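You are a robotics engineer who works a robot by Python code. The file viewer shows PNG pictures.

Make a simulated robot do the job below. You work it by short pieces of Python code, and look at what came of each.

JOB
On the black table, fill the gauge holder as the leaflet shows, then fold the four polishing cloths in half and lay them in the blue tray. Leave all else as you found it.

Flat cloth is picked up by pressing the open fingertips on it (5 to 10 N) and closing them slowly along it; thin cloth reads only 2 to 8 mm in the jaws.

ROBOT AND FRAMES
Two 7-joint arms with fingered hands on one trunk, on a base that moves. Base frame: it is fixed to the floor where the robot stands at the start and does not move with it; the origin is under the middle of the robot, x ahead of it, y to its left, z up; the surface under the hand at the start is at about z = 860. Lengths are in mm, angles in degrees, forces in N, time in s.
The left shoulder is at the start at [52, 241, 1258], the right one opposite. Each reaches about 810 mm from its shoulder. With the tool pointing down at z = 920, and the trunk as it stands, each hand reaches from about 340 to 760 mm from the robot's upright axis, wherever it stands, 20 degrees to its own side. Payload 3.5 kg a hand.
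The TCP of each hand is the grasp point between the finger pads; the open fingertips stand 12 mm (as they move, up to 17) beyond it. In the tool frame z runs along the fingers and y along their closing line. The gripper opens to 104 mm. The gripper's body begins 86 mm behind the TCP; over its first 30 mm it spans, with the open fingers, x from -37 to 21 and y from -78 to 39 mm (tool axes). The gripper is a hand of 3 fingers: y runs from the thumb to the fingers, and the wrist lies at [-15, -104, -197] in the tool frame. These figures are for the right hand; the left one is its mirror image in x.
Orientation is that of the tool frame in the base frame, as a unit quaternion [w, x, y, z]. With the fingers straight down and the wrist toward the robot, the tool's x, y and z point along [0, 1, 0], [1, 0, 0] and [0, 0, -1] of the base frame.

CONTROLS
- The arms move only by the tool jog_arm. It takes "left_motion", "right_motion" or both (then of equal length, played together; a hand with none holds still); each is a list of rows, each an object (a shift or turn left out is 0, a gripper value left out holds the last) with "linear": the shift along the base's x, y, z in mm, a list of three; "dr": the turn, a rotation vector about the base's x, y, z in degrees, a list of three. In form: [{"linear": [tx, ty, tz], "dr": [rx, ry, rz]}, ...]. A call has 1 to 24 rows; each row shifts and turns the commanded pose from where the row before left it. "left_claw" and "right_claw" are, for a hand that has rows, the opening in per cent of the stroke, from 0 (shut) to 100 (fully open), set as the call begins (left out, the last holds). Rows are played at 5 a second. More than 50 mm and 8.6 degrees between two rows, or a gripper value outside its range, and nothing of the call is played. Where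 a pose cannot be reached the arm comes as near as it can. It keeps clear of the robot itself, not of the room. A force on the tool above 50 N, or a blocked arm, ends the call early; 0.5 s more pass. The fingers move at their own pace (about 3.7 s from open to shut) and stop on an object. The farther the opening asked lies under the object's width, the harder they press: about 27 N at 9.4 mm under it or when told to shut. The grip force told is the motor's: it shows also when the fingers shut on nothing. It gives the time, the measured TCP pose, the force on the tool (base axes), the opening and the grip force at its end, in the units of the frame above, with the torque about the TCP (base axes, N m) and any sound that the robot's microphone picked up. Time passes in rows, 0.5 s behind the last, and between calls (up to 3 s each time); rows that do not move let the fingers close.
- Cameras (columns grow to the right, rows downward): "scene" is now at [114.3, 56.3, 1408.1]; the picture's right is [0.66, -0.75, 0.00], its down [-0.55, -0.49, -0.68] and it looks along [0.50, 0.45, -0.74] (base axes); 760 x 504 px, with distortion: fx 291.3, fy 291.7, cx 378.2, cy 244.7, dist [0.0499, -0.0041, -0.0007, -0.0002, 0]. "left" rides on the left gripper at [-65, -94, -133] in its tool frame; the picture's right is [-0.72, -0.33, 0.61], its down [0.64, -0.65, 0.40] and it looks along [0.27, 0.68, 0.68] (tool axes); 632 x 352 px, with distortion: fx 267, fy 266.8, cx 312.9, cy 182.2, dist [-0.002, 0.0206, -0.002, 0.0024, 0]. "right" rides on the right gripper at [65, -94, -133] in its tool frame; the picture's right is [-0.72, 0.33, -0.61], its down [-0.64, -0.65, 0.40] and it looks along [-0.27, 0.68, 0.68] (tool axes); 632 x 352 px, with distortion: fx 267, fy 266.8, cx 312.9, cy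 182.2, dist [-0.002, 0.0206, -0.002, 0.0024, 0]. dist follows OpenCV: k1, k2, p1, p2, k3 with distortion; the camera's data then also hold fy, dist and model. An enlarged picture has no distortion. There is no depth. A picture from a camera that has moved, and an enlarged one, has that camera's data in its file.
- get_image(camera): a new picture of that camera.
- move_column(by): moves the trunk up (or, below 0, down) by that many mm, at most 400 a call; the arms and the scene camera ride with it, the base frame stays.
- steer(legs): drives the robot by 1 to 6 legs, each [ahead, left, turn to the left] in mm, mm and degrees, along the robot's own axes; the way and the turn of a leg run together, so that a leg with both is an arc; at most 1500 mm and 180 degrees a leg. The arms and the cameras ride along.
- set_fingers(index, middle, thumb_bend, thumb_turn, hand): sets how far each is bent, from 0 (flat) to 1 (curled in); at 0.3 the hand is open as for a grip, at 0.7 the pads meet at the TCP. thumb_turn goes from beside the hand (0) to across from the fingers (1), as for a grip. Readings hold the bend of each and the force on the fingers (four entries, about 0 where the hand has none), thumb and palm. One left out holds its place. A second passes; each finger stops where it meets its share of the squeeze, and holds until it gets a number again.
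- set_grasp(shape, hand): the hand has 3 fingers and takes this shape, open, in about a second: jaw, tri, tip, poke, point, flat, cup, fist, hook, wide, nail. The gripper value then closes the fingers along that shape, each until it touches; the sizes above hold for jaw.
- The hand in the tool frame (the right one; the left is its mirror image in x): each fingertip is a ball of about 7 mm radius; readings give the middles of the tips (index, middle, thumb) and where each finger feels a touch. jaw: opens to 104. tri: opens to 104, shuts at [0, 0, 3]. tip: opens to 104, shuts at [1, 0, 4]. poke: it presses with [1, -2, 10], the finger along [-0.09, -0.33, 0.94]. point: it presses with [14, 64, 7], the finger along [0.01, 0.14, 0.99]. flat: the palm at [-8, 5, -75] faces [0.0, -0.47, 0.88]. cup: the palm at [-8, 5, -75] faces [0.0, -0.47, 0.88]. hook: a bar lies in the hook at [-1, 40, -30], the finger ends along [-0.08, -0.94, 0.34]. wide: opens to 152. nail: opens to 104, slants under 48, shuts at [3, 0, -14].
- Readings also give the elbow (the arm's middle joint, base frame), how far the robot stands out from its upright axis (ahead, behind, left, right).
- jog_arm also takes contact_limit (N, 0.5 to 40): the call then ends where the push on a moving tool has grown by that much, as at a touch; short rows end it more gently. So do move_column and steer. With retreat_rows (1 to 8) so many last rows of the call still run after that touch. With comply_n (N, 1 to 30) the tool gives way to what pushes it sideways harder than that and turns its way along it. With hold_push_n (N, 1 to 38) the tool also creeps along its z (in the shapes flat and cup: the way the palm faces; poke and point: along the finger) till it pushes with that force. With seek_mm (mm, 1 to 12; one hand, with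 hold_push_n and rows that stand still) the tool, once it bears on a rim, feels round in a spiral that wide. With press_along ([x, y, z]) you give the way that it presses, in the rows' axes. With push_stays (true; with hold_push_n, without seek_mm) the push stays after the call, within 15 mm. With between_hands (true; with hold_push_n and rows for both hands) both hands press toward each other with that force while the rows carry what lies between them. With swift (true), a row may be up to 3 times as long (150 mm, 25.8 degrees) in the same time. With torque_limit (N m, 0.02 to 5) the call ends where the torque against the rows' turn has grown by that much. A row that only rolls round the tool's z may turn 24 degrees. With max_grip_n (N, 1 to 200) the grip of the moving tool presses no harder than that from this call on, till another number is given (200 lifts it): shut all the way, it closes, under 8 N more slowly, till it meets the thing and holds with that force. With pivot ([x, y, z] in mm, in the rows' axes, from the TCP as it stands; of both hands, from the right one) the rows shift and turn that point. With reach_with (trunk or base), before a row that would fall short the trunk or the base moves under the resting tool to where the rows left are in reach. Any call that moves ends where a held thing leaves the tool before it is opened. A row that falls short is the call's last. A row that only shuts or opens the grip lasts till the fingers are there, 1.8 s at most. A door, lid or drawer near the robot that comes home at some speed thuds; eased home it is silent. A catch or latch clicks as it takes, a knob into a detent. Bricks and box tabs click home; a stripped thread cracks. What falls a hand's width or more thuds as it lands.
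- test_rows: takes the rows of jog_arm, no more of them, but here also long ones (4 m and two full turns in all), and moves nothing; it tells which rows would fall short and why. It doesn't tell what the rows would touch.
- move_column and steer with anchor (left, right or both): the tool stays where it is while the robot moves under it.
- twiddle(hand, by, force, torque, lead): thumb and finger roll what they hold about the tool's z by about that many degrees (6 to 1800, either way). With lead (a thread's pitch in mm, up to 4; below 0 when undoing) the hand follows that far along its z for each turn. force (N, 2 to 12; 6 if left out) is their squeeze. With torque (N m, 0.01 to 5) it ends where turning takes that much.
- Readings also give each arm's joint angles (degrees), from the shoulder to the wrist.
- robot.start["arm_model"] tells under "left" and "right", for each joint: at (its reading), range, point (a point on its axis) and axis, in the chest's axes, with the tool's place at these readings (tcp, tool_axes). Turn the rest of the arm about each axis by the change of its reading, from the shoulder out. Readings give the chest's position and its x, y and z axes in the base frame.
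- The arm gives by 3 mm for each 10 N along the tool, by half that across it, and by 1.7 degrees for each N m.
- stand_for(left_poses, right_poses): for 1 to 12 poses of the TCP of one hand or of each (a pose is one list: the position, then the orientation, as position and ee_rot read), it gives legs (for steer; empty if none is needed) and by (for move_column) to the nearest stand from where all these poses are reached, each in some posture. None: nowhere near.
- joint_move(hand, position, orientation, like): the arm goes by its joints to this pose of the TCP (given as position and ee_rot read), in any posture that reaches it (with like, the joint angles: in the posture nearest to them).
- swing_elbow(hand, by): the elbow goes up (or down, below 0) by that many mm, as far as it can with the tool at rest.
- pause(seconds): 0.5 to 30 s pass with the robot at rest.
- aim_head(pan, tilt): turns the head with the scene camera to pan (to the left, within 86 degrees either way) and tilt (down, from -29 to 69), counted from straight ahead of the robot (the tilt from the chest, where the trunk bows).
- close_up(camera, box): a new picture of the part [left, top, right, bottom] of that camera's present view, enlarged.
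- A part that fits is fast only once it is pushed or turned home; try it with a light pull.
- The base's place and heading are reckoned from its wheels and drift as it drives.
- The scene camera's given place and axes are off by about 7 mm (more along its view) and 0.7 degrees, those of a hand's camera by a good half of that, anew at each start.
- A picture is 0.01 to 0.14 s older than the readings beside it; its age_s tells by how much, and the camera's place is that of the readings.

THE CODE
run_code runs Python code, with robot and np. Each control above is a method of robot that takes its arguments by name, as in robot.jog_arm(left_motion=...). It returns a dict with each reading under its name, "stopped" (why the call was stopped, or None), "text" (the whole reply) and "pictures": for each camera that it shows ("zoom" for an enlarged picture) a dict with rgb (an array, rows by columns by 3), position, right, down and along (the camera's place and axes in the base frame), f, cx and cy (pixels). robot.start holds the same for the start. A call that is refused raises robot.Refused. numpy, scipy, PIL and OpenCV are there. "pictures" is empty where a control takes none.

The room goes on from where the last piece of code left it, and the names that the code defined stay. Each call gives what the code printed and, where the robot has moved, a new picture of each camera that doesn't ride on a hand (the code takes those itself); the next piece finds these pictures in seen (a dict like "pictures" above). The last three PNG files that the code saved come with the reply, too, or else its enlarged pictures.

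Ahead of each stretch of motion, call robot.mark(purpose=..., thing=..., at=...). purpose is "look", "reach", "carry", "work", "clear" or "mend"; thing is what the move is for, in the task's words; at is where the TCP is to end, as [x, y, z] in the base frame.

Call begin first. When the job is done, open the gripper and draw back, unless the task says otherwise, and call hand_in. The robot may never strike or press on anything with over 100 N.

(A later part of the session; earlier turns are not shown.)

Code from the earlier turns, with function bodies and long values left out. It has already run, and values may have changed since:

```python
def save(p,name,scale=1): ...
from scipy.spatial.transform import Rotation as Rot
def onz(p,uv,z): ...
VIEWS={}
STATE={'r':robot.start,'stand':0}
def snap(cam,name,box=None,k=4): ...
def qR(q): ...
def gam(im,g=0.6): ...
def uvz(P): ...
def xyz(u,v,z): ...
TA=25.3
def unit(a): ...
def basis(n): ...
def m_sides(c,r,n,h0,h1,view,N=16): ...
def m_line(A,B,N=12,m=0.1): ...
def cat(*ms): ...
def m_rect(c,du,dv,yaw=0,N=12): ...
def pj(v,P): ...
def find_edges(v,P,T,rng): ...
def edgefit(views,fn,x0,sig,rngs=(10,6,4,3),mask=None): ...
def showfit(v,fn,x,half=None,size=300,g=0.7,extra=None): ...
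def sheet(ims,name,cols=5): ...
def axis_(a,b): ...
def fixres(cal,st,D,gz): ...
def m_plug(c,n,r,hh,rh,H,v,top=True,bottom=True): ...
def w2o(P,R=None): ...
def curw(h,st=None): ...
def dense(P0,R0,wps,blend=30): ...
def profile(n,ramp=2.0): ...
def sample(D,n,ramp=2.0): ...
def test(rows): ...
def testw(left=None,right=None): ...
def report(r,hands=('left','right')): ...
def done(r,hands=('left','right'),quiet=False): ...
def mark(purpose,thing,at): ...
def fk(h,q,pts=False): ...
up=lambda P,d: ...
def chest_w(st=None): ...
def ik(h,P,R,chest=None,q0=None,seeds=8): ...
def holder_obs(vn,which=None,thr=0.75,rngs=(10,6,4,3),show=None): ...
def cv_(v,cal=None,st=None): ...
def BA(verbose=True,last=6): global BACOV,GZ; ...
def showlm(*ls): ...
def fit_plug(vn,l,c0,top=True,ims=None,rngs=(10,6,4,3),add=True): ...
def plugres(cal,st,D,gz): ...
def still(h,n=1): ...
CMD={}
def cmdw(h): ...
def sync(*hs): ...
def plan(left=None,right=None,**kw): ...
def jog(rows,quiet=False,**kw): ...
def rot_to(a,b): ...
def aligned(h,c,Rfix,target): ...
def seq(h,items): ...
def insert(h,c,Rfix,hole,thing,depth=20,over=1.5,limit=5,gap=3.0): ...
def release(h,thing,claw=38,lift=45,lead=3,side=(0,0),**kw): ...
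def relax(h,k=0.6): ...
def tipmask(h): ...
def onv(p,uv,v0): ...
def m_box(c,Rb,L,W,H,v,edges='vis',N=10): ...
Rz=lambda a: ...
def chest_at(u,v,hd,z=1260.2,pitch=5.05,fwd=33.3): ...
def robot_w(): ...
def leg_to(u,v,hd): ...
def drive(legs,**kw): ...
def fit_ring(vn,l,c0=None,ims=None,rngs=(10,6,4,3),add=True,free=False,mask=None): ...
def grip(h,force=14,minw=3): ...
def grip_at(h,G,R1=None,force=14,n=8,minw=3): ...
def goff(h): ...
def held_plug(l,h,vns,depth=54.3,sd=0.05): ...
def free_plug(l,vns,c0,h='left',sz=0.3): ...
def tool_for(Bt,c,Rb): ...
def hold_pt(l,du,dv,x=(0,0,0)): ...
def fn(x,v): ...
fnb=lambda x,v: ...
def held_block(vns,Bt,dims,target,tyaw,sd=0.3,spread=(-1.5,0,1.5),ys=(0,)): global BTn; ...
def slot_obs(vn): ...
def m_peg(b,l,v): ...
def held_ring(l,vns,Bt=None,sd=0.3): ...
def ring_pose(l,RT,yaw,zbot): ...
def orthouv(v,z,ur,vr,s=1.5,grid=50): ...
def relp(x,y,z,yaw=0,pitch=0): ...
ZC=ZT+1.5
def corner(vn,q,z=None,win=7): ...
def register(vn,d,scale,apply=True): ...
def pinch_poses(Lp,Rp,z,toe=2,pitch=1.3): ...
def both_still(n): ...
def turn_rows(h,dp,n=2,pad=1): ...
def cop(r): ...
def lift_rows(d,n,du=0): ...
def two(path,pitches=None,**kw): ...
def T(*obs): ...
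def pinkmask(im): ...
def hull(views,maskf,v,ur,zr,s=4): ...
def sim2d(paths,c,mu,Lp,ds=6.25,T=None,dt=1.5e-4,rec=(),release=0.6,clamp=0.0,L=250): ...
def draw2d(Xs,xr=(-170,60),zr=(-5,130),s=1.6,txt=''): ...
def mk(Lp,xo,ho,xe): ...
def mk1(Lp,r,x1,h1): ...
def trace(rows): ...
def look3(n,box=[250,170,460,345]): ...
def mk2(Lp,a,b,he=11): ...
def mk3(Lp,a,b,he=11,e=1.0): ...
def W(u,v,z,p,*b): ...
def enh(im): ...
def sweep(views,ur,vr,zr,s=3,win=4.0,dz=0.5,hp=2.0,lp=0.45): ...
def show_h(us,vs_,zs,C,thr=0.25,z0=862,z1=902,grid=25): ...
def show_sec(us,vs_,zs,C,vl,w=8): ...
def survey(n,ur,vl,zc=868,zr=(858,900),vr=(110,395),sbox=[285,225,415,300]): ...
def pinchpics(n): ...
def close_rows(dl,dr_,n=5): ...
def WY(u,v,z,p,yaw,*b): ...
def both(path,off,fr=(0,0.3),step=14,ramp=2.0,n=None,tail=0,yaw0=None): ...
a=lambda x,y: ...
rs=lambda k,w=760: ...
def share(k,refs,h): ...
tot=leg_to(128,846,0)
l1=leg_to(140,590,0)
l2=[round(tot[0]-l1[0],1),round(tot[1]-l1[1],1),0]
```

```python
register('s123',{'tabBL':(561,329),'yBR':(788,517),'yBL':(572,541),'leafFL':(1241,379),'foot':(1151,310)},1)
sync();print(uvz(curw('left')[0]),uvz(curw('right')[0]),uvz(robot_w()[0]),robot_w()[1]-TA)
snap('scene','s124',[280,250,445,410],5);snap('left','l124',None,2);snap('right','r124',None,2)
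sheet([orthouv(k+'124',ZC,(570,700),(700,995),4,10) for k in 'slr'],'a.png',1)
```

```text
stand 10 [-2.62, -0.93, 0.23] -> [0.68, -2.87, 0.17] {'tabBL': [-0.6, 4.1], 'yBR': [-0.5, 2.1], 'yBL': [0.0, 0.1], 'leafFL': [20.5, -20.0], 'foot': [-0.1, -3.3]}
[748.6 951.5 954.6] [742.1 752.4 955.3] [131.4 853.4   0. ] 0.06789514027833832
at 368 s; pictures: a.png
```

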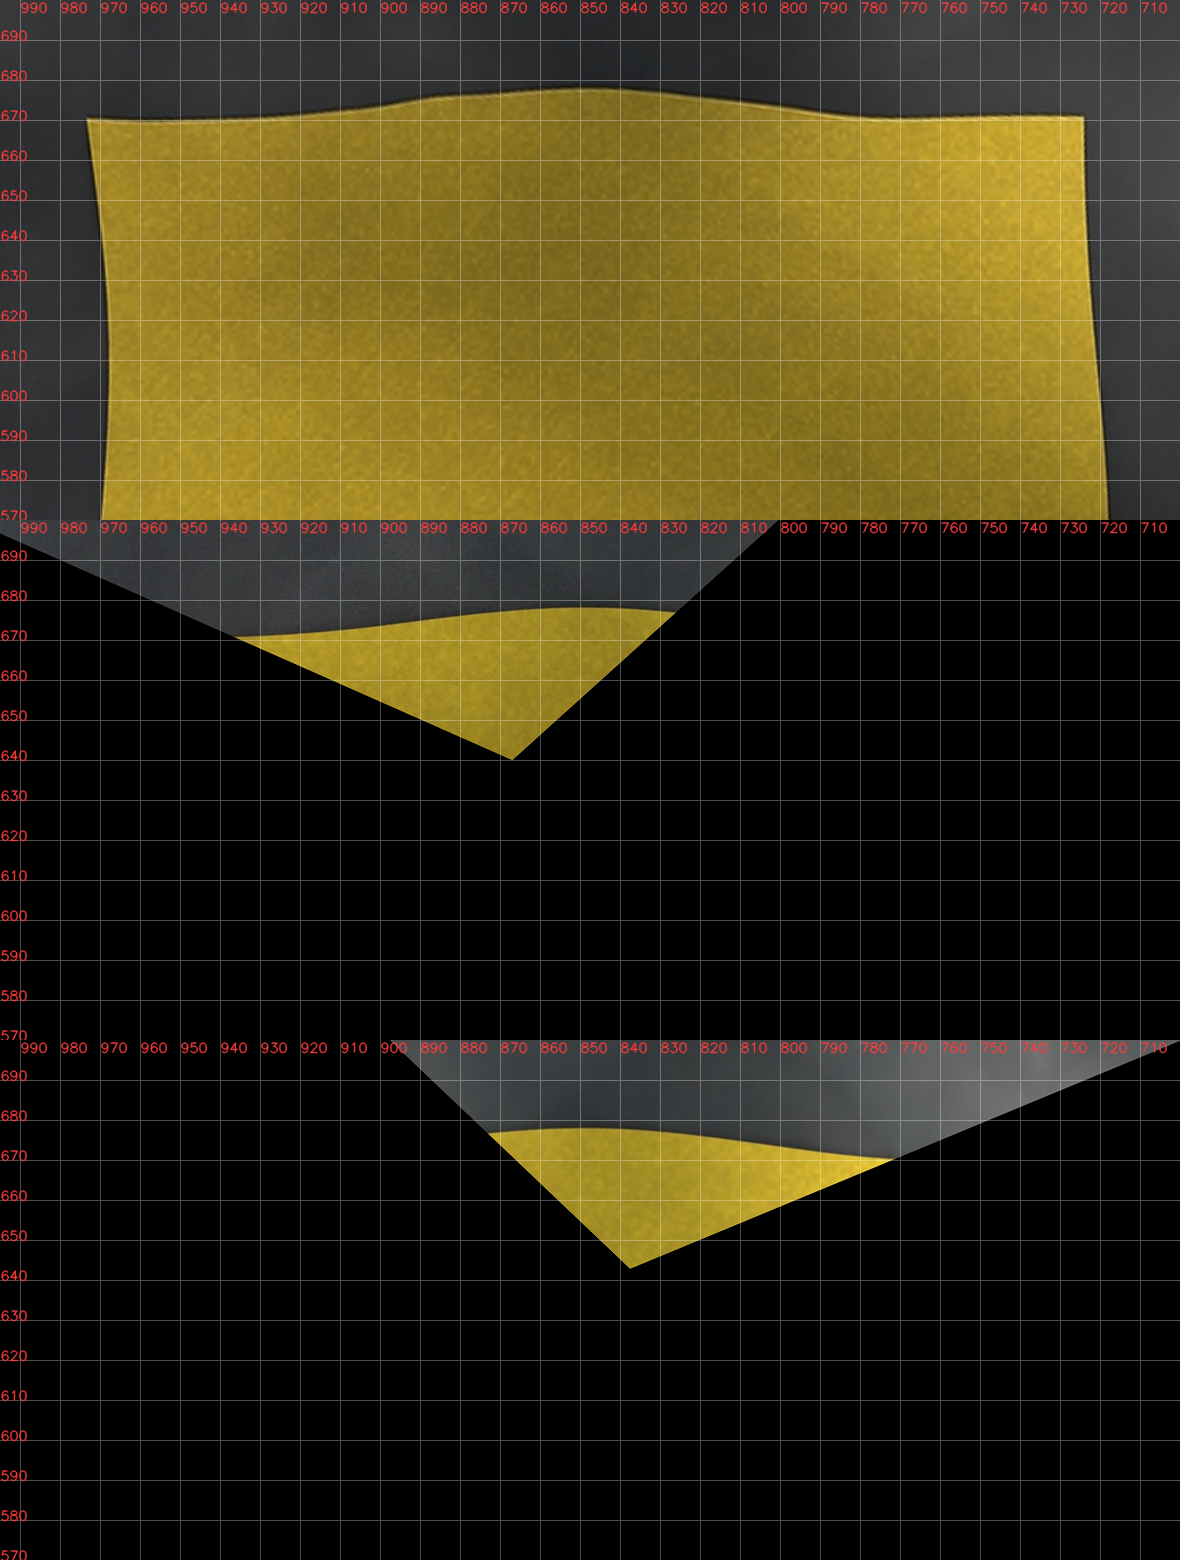

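```python
rows=plan([W(636,951,925,-0.4,40),W(635,951,877,-0.4)],[W(637,744,925,-0.4,40),W(636,744,877,-0.4)],step=22,ramp=2.5)
print(len(rows['left_motion']),test(rows))
mark('reach','yellow polishing cloth',xyz(635,951,872))
r0=jog(rows,left_claw=43,right_claw=43,max_grip_n=15)
for h in('left','right'): print(r0[h+'_fingertips'])
pinchpics(125)
```

```text
10 every row is in reach
t 370.5 stopped: None
  left P [ 167.7 1130.9  876.7] uvz [634.9 950.8 876.7] yaw/pitch/roll [25.1 -0.3 -0.2] F [-0.8, -0.8, 0.0] w 44.6 grip 0.1 ff [0.0, 0.0, 0.1, 0.0, 0.0, 0.1]
     q [51.5, 27.8, -69.4, 100.6, 19.2, -78.0, 66.7] elbow [-163.0, 1262.0, 1073.0]
  right P [256.8 944.5 877.1] uvz [635.8 744.2 877.1] yaw/pitch/roll [25.2 -0.3  0.2] F [0.3, -0.1, 0.6] w 43.4 grip 0.0 ff [0.0, 0.0, 0.0, 0.0, 0.0, 0.1]
     q [64.0, 31.4, -85.6, 101.0, 25.8, -72.9, 78.0] elbow [170.0, 612.0, 1120.0]
  extra {"left joints allow a turn about the tool's z of": [140.0, -120.0], "right joints allow a turn about the tool's z of": [120.0, -50.0]}
[[-6.1, 29.0, 4.2], [10.6, 28.6, 3.1], [0.0, -30.3, 2.6]]
[[5.8, 28.6, 3.9], [-11.9, 30.1, 3.7], [0.1, -29.6, 3.4]]
at 371 s; pictures: scene, b.png
```

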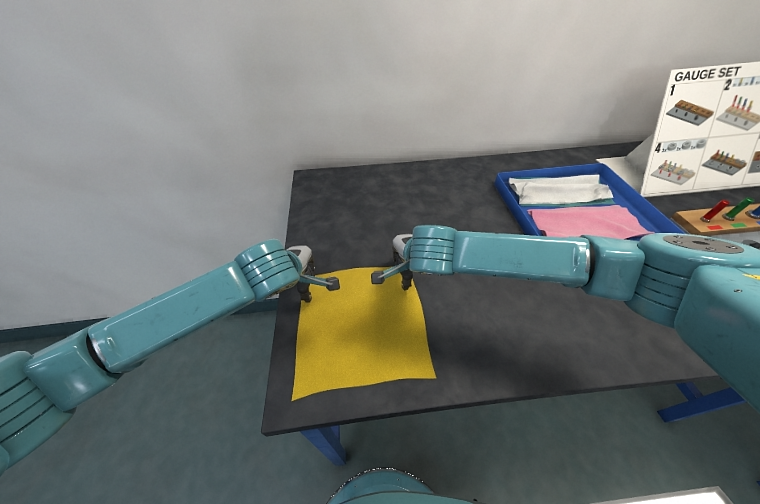

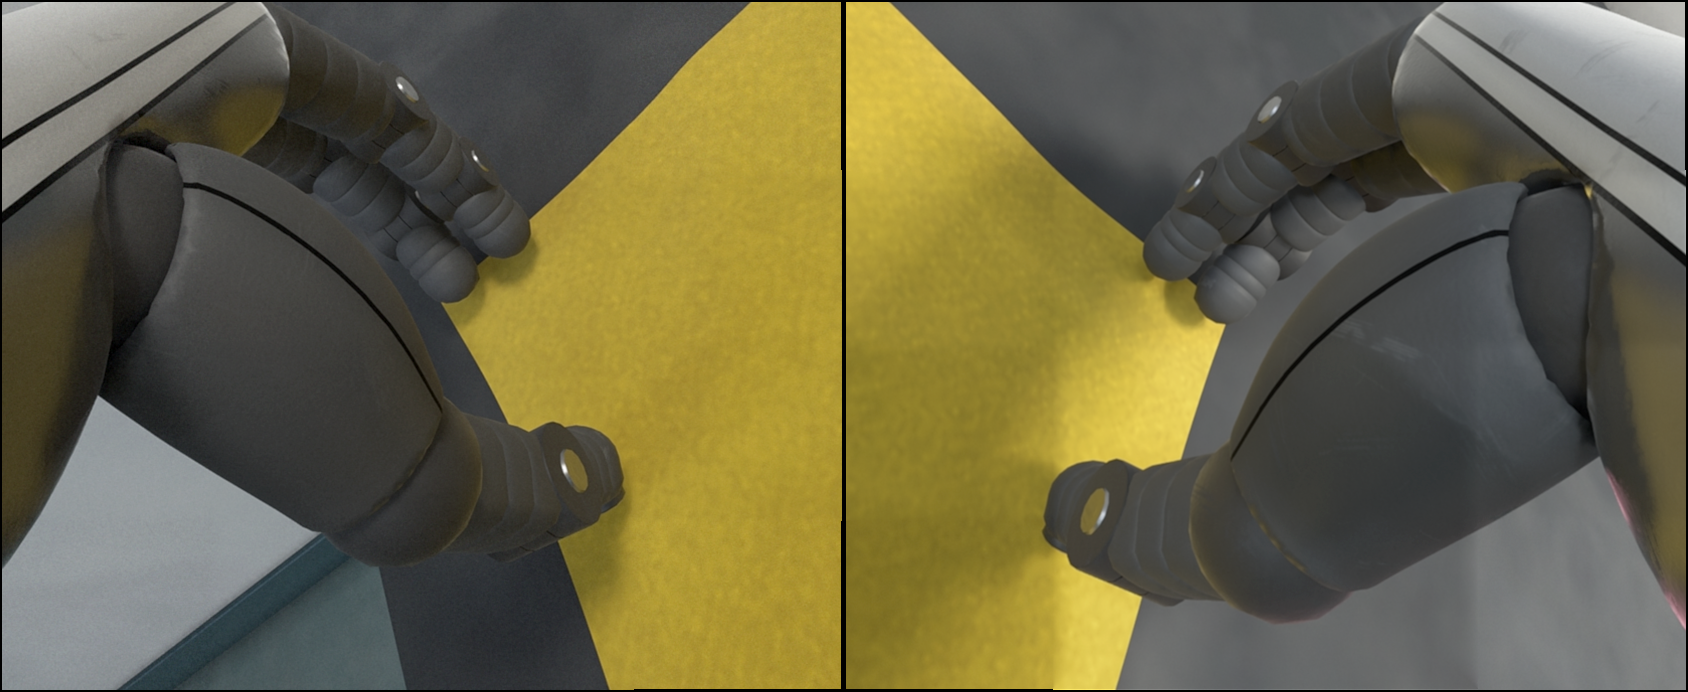

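```python
for k,h in(('l125','left'),('r125','right')):
    P_,R_=curw(h);print(h,[uvz(P_+R_@np.array(t)).round(1).tolist() for t in r0[h+'_fingertips']])
r=jog(both_still(4),hold_push_n=8)
for h in('left','right'): print(h,*share(r,[r0],h),r[h+'_fingertips'])
pinchpics(126)
```

```text
left [[663.9, 944.6, 872.4], [663.5, 961.3, 873.4], [604.6, 950.9, 874.3]]
right [[664.4, 749.9, 873.1], [665.9, 732.2, 873.2], [606.2, 744.3, 873.8]]
t 371.9 stopped: None
  left P [ 168.2 1130.6  872.7] uvz [635.2 950.3 872.7] yaw/pitch/roll [24.9  0.1 -0.4] F [-1.3, -0.7, 10.6] w 42.7 grip 0.0 ff [0.0, 0.0, 0.0, 0.0, 0.1, 0.0]
     q [50.9, 27.6, -69.5, 99.9, 18.3, -76.9, 66.8] elbow [-164.0, 1261.0, 1071.0]
  right P [257.6 944.9 872.3] uvz [636.7 744.2 872.3] yaw/pitch/roll [25.2  0.1  0.2] F [0.0, -1.1, 9.2] w 44.8 grip 0.0 ff [0.0, 0.0, 0.0, 0.1, 0.0, 0.1]
     q [63.3, 31.1, -85.6, 100.1, 24.8, -72.1, 78.1] elbow [169.0, 613.0, 1117.0]
  extra {'left_mean force': [-1.26, -0.56, 5.78], 'right_mean force': [0.23, -0.44, 4.94], "left joints allow a turn about the tool's z of": [130.0, -120.0], "right joints allow a turn about the tool's z of": [120.0, -50.0]}
   sync left [-0.5  0.5  4.3]
   sync right [-0.6 -0.5  4.7]
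left F [0.2, -0.4, -10.6] x,y 5 -17 w 42.7 T0 [-0.16] [[-6.1, 29.0, 4.2], [10.4, 29.3, 4.1], [1.3, -29.2, 3.3]]
right F [-0.7, -0.7, -8.6] x,y -5 12 w 44.8 T0 [0.08] [[5.8, 28.6, 3.9], [-10.1, 29.3, 3.9], [-0.2, -31.3, 2.5]]
at 372 s; pictures: scene, b.png
```

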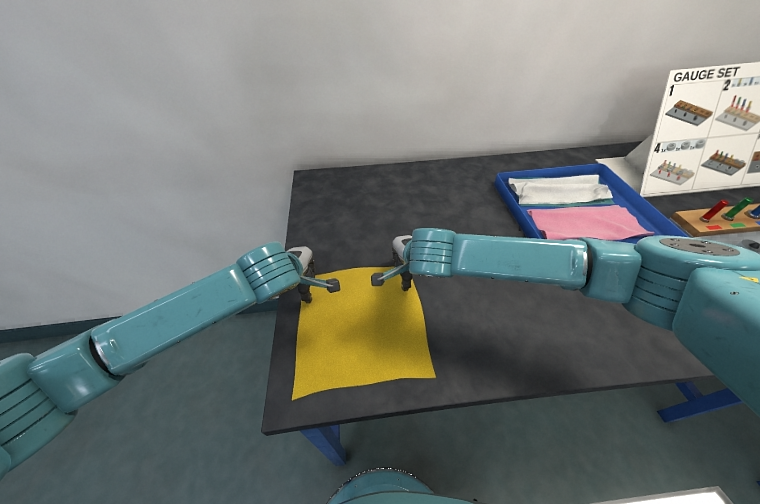

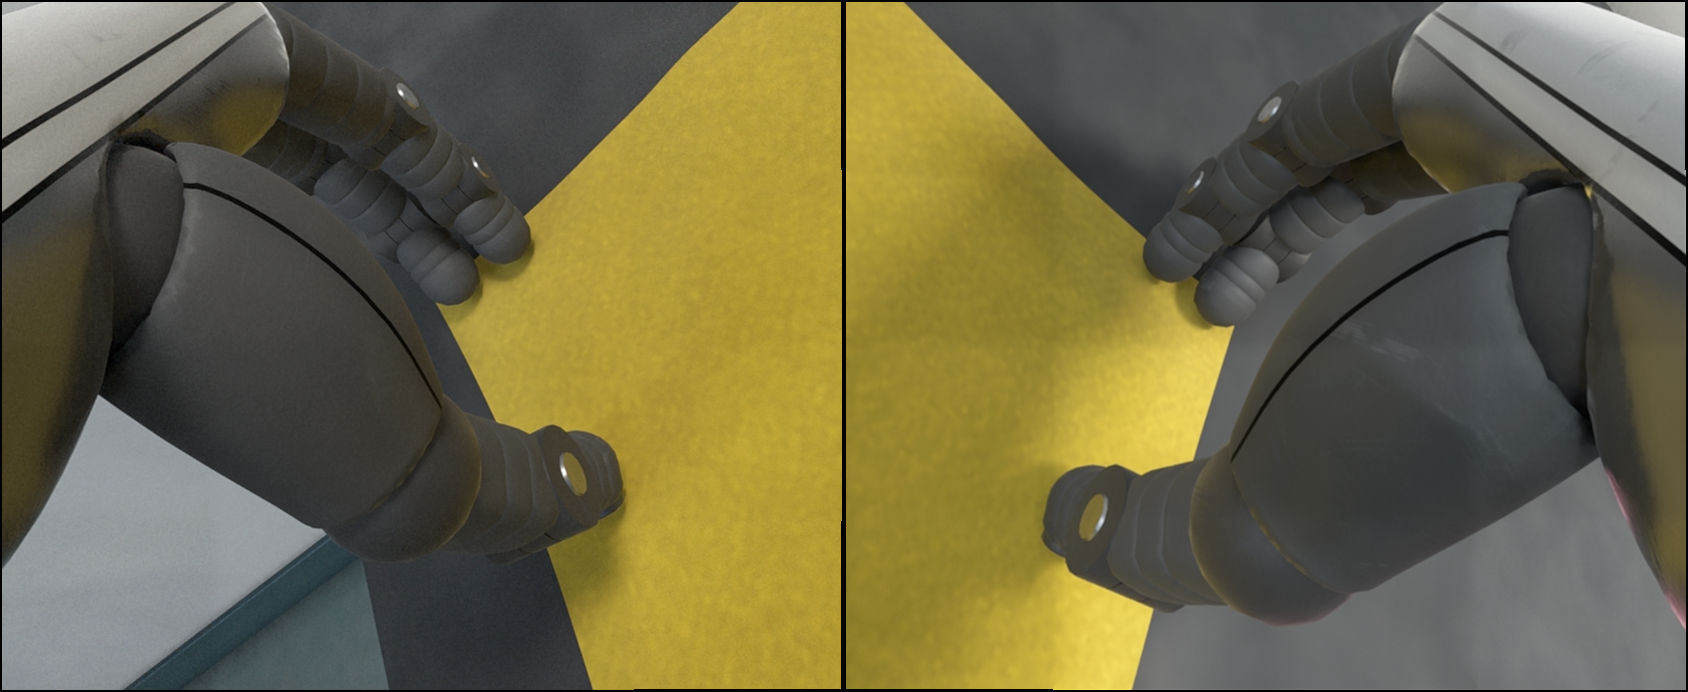

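```python
rows=close_rows(0.3,0,6)
print(rows['left_motion'][0], 'pitch change check', Rot.from_rotvec(np.radians(rows['left_motion'][0]['dr'])).apply(CMD['left'][1][:,1])[2]-CMD['left'][1][2,1])
r=jog(rows,left_claw=18,right_claw=18,hold_push_n=8,max_grip_n=15)
for h in('left','right'): print(h,*share(r,[r0],h),r[h+'_fingertips'])
pinchpics(127)
```

```text
{'linear': [0, 0, 0], 'dr': [-0.12559392493209068, 0.2724385814836492, -0.001839929164227935]} pitch change check -0.0052358803169846495
t 373.2 stopped: stopped in row 5 (left hand): the held thing left the tool; the commanded pose is now the measured one
  left P [ 169.4 1131.7  871.2] uvz [636.8 950.7 871.2] yaw/pitch/roll [25.2 -0.4 -0.2] F [-0.2, -0.2, 1.1] w 16.0 grip 14.9 ff [0.0, 0.0, 0.0, 0.1, 0.1, 0.0]
     q [51.1, 27.5, -69.4, 99.4, 18.9, -77.1, 66.5] elbow [-163.0, 1260.0, 1071.0]
  right P [259.  945.8 872.6] uvz [638.4 744.4 872.6] yaw/pitch/roll [25.2  0.4  0.2] F [-0.1, 0.0, -0.4] w 16.6 grip 14.7 ff [0.1, 0.1, 0.0, 0.0, 0.0, 0.0]
     q [63.3, 31.1, -85.6, 100.3, 24.3, -72.1, 78.2] elbow [169.0, 612.0, 1117.0]
  extra {'left_mean force': [3.02, 0.81, 5.89], 'right_mean force': [3.25, 1.5, 8.11], "left joints allow a turn about the tool's z of": [130.0, -120.0], "right joints allow a turn about the tool's z of": [120.0, -50.0], 'stopped in row 5 (left hand)': 'the held thing left the tool; the commanded pose is now the measured one'}
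   sync left [-1.2 -1.   1.5]
   sync right [-1.4 -0.9 -0.3]
left F [0.3, 0.8, -1.1] x,y -37 -63 w 16.0 T0 [-0.16] [[-5.8, 10.0, 1.6], [10.6, 14.1, 1.7], [-0.8, -6.9, -0.2]]
right F [0.3, -0.3, 1.0] x,y -5 -106 w 16.6 T0 [0.08] [[6.2, 8.0, 2.3], [-11.0, 14.5, 2.0], [1.8, -7.6, -0.1]]
at 374 s; pictures: scene, b.png
```

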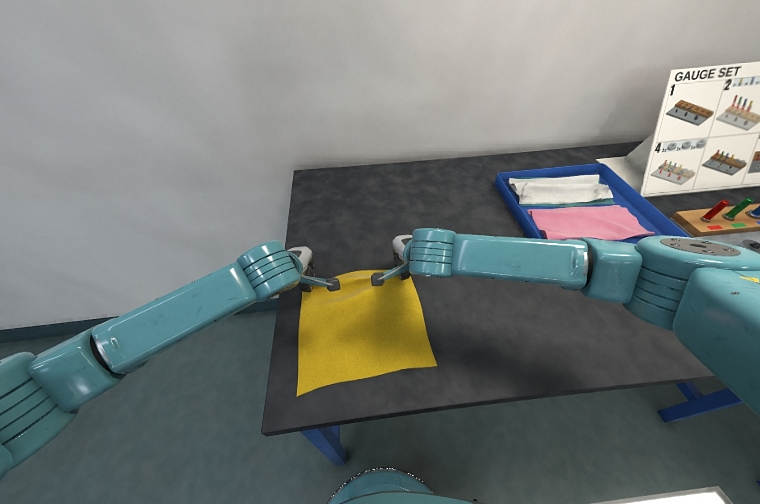

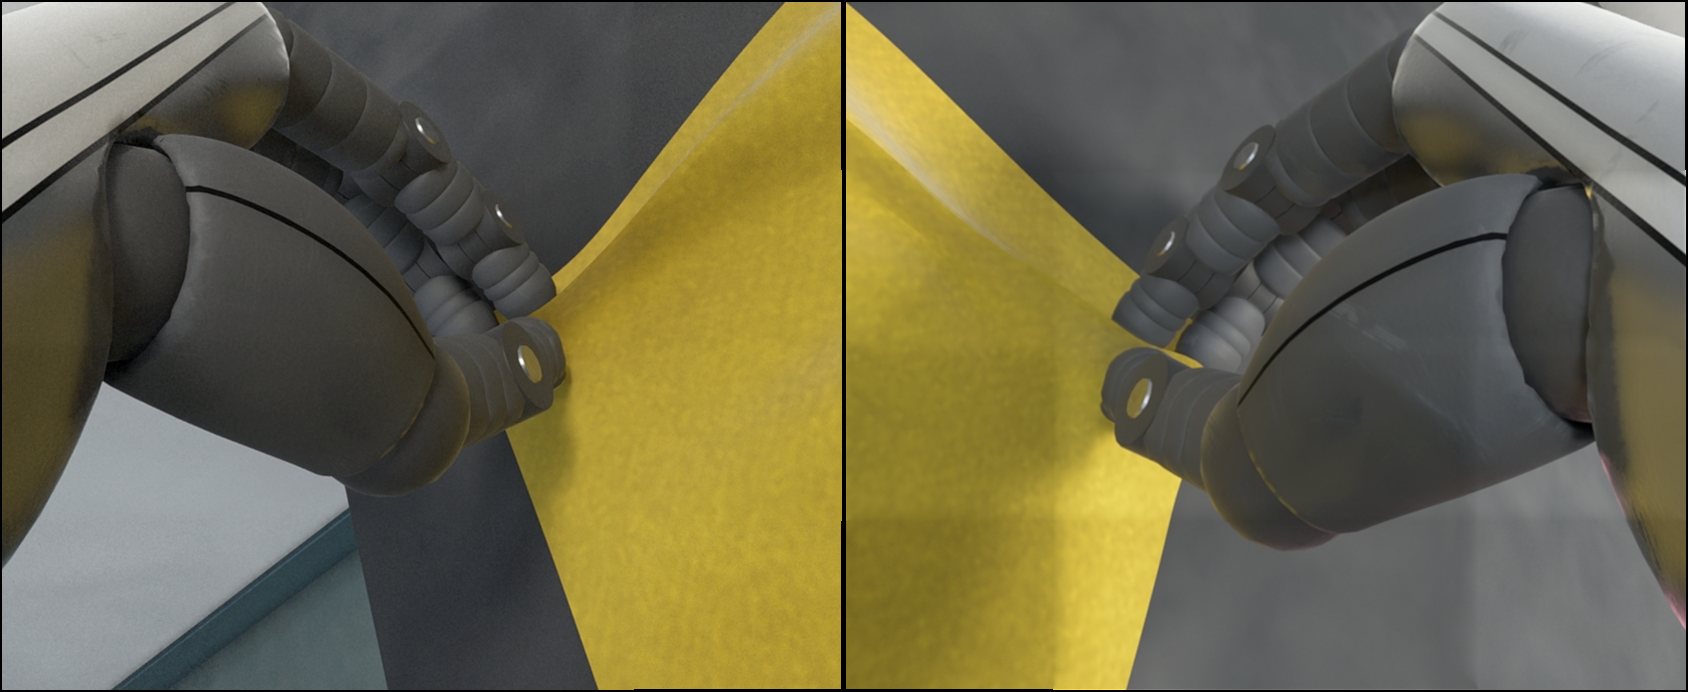

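```python
snap('left','l128',[290,180,390,280],6);snap('right','r128',[245,190,345,290],6)
sheet([gam(cv_('l128')['rgb'],0.7),gam(cv_('r128')['rgb'],0.7)],'b.png',2)
S,Lc,Rc=look3(129,[280,240,445,405])
print(STATE['r']['text'][:1300])
```

```text
t: 373.2
left_position: [169.6, 1133.3, 871.2]
left_ee_rot: [0.0, 0.537, 0.843, -0.004]
left_wrist_force: [-0.2, -0.2, 1.1]
left_mean force: [3.02, 0.81, 5.89]
left_wrist_torque: [0.04, -0.09, 0.02]
left_width: 16.0
left_gripper_force: 14.9
left_shape: jaw
left_bend: [0.7, 0.66, 0.65, 1.0]
left_finger forces: [0.0, 0.0, 0.0, 0.1, 0.1, 0.0]
left_fingertips: [[-5.8, 10.0, 1.6], [10.6, 14.1, 1.7], [-0.8, -6.9, -0.2]]
left_joint angles: [51.1, 27.5, -69.4, 99.4, 18.9, -77.1, 66.5]
left_elbow: [-163.0, 1260.0, 1071.0]
right_position: [258.7, 947.2, 872.6]
right_ee_rot: [0.0, 0.537, 0.844, 0.004]
right_wrist_force: [-0.1, 0.0, -0.4]
right_mean force: [3.25, 1.5, 8.11]
right_wrist_torque: [0.04, -0.01, 0.0]
right_width: 16.6
right_gripper_force: 14.7
right_shape: jaw
right_bend: [0.71, 0.66, 0.65, 1.0]
right_finger forces: [0.1, 0.1, 0.0, 0.0, 0.0, 0.0]
right_fingertips: [[6.2, 8.0, 2.3], [-11.0, 14.5, 2.0], [1.8, -7.6, -0.1]]
right_joint angles: [63.3, 31.1, -85.6, 100.3, 24.3, -72.1, 78.2]
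right_elbow: [169.0, 612.0, 1117.0]
left joints allow a turn about the tool's z of: [130.0, -120.0]
right joints allow a turn about the tool's z of: [120.0, -50.0]
trunk travel left (down, up): [-354.0, 400.0]
robot x, y, heading: [-247.0, 831.0, 25.2]
stands out: [560.0, 240.0, 420.0, 430.0]
chest
at 374 s; pictures: a.png, b.png, c.png
```

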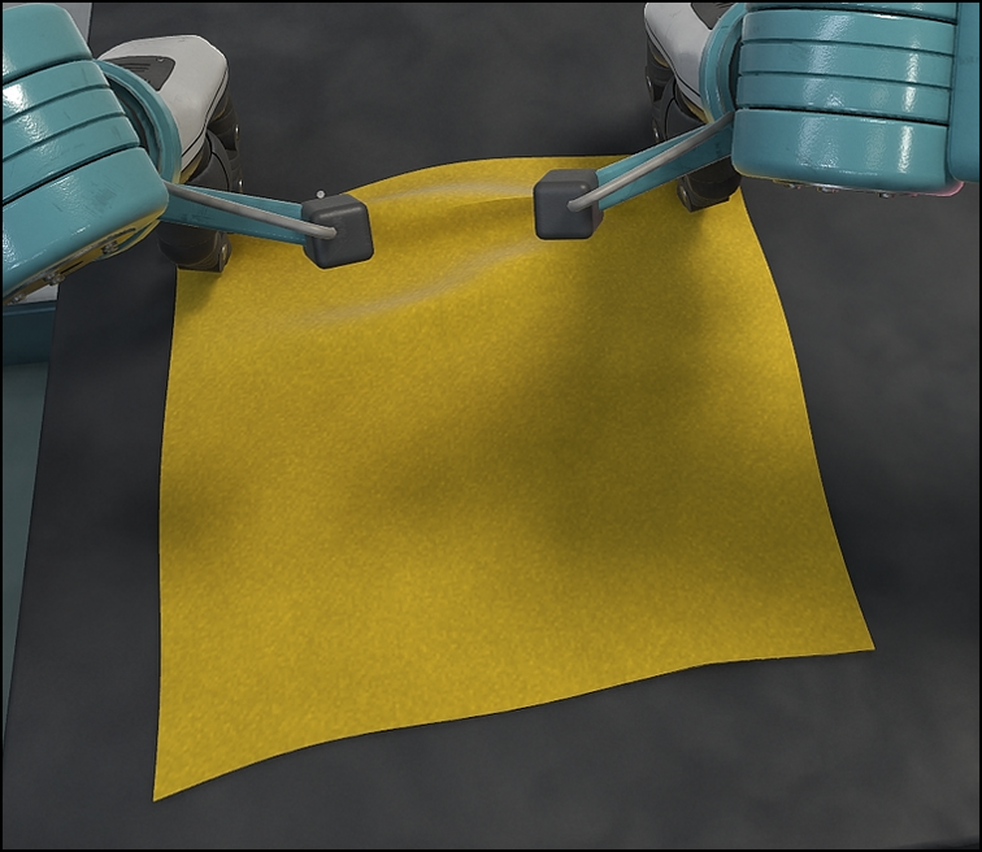

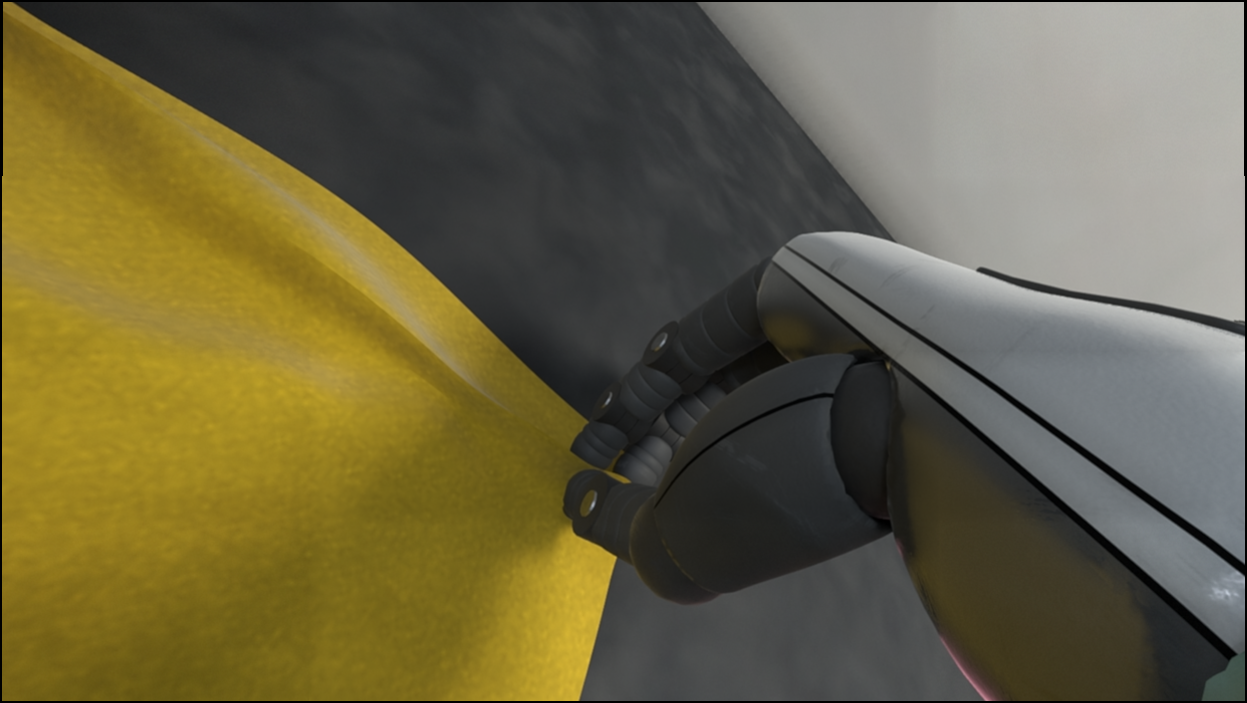

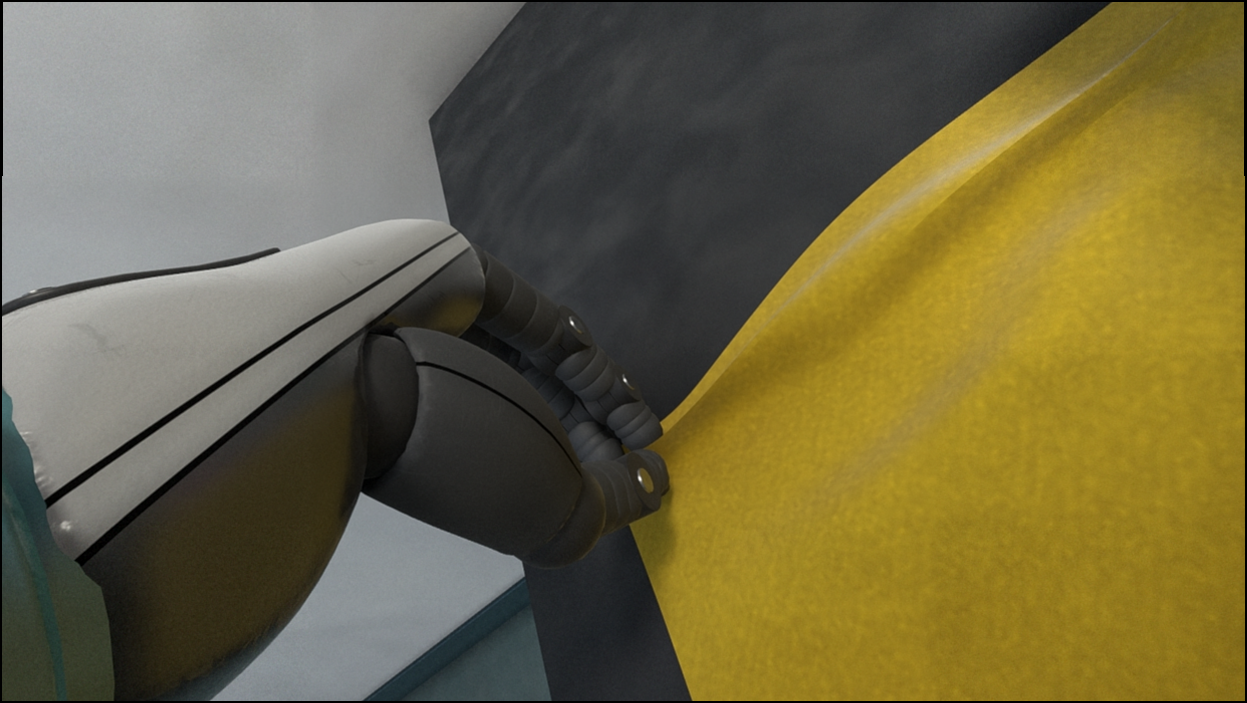

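```python
sheet([gam(cv_('l128')['rgb'],0.7),gam(cv_('r128')['rgb'],0.7)],'a.png',2)
snap('right','r130',[0,0,330,352],4);snap('left','l130',[290,0,632,352],4);snap('scene','s130',[290,255,430,345],6)
SW=sweep([cv_(k+'130') for k in 'lrs'],(590,690),(735,960),(856,890),win=3,hp=1.2,lp=0.35)
sheet(show_sec(*SW,[935,915,890,865,840,815,790,770,758],w=4),'b.png',3)
for k,q in dict(NL=(153,800),NR=(874,649)).items(): print(k,uvz(onz(S,np.array(a(*q)),ZC)).round(0))
```

```text
NL [423. 967. 862.]
NR [439. 718. 862.]
at 374 s; pictures: a.png, b.png
```

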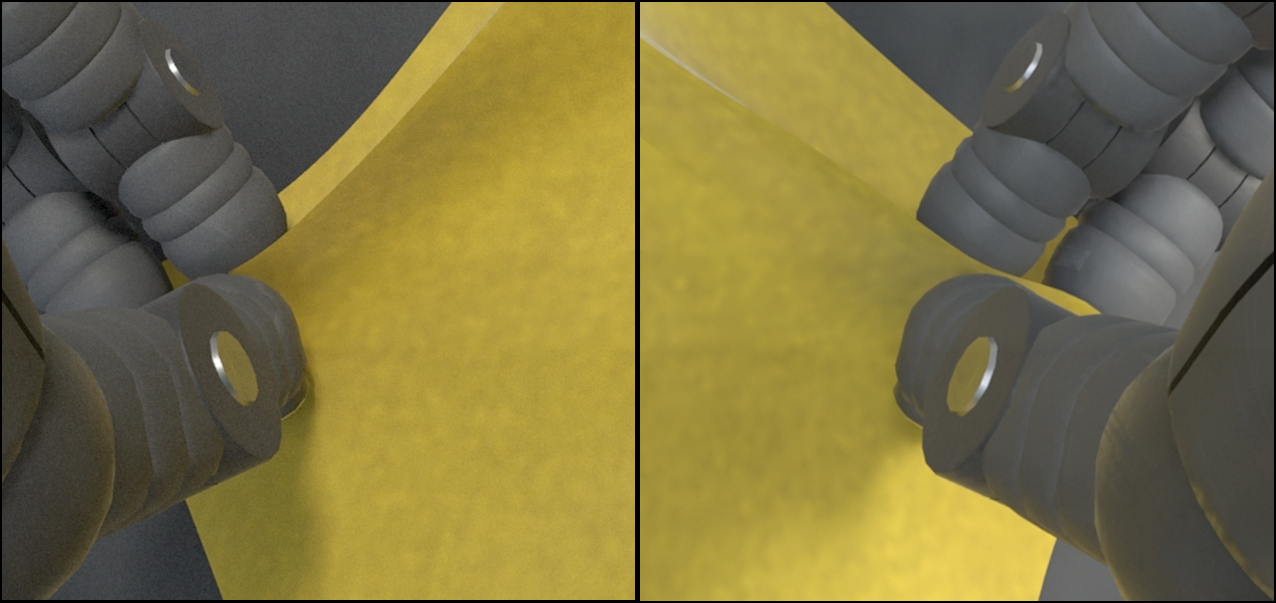

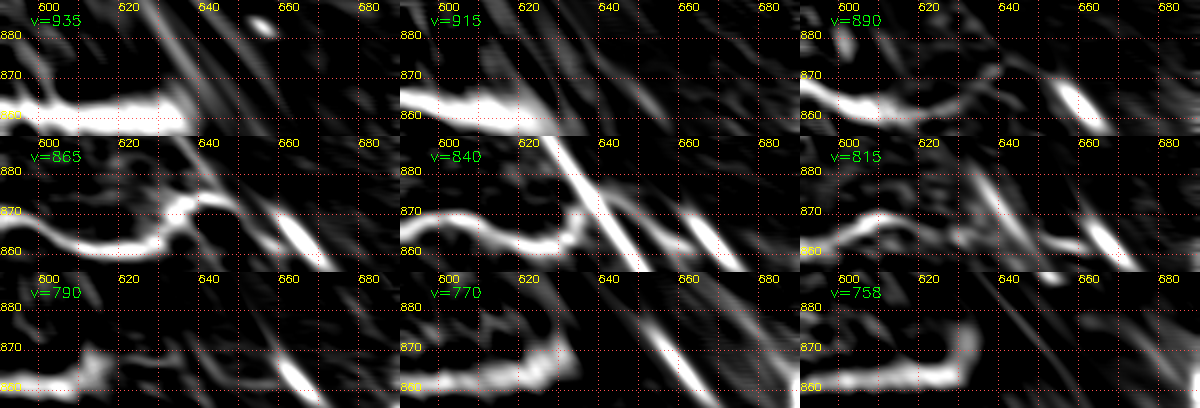

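```python
r=jog(both_still(4),left_claw=0,right_claw=0,hold_push_n=5,max_grip_n=15)
for h in('left','right'): print(h,r[h+'_fingertips'])
pinchpics(131)
```

```text
t 374.9 stopped: None
  left P [ 169.1 1131.8  871.5] uvz [636.6 951.  871.5] yaw/pitch/roll [25.2 -0.3 -0.2] F [-1.2, 1.1, 5.2] w 7.7 grip 14.7 ff [0.0, 0.2, 0.0, 0.0, 0.0, 0.0]
     q [51.0, 27.5, -69.3, 99.4, 18.8, -77.0, 66.5] elbow [-163.0, 1260.0, 1071.0]
  right P [260.2 945.4 871.5] uvz [639.3 743.5 871.5] yaw/pitch/roll [25.2  0.7  0.3] F [0.0, -2.1, 5.7] w 5.9 grip 15.1 ff [0.0, 0.0, 0.0, 0.0, 0.0, 0.1]
     q [63.0, 31.1, -85.5, 100.0, 23.9, -71.8, 78.3] elbow [167.9, 612.0, 1116.0]
  extra {'left_mean force': [-0.96, 1.18, 5.44], 'right_mean force': [-0.37, -1.81, 6.24], "left joints allow a turn about the tool's z of": [130.0, -120.0], "right joints allow a turn about the tool's z of": [120.0, -50.0]}
   sync left [ 0.3 -0.2 -0.3]
   sync right [-1.2  0.4  1.1]
left [[-5.6, 7.6, 3.1], [10.6, 7.9, 2.6], [-1.2, -6.4, 0.4]]
right [[7.7, 5.5, 3.1], [-11.1, 8.8, 2.5], [0.4, -6.1, 1.4]]
at 375 s; pictures: scene, b.png
```

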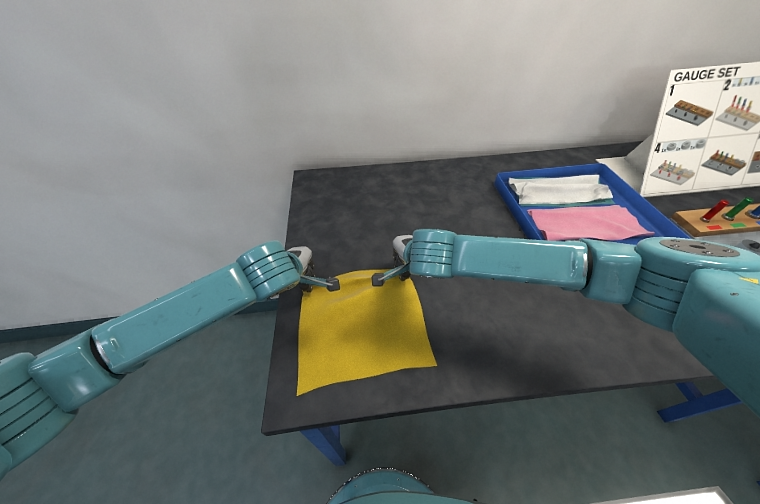

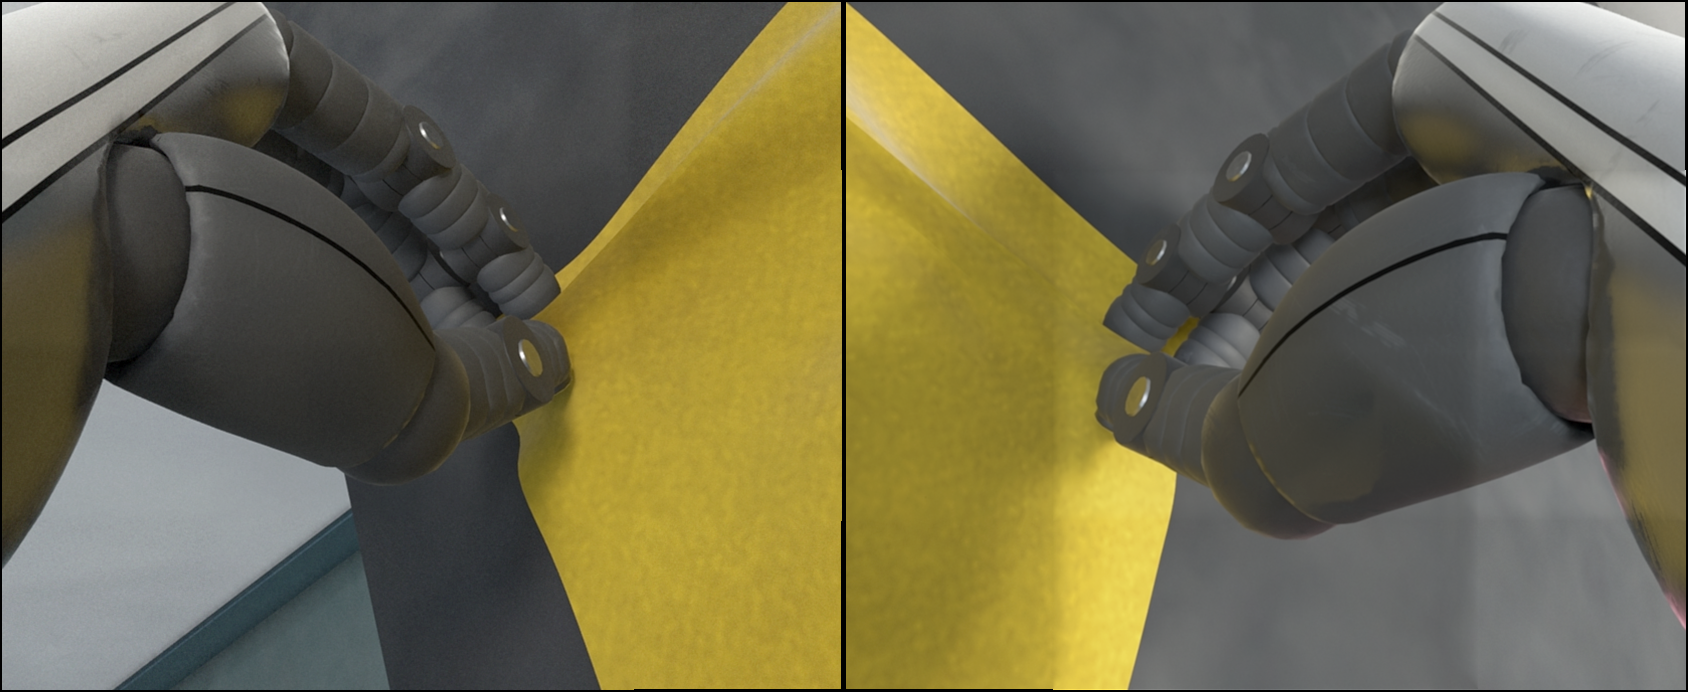

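```python
sync()
mark('carry','yellow polishing cloth',xyz(690,951,1165))
rows=plan([W(636,950,906,0)],[W(638,745,906,0.4)],step=9,ramp=1.5)
r=jog(rows)
S,Lc,Rc=look3(132,[280,240,445,405])
```

```text
t 376.3 stopped: None
  left P [ 169.  1130.1  904.3] uvz [635.8 949.5 904.3] yaw/pitch/roll [25.1 -0.5 -0.2] F [-0.4, -1.1, -0.1] w 7.6 grip 14.7 ff [0.0, 0.0, 0.0, 0.1, 0.0, 0.0]
     q [53.2, 27.9, -67.3, 103.4, 21.6, -82.0, 65.5] elbow [-158.0, 1265.0, 1081.0]
  right P [257.2 946.6 904.1] uvz [637.1 745.9 904.1] yaw/pitch/roll [25.2 -0.1 -0.1] F [-0.6, -0.2, -1.2] w 5.8 grip 15.2 ff [0.1, 0.0, 0.1, 0.0, 0.0, 0.0]
     q [65.7, 31.6, -83.3, 103.8, 27.9, -76.7, 76.5] elbow [174.0, 612.0, 1128.0]
  extra {"left joints allow a turn about the tool's z of": [150.0, -130.0], "right joints allow a turn about the tool's z of": [130.0, -150.0]}
at 376 s; pictures: scene, a.png, b.png, c.png
```

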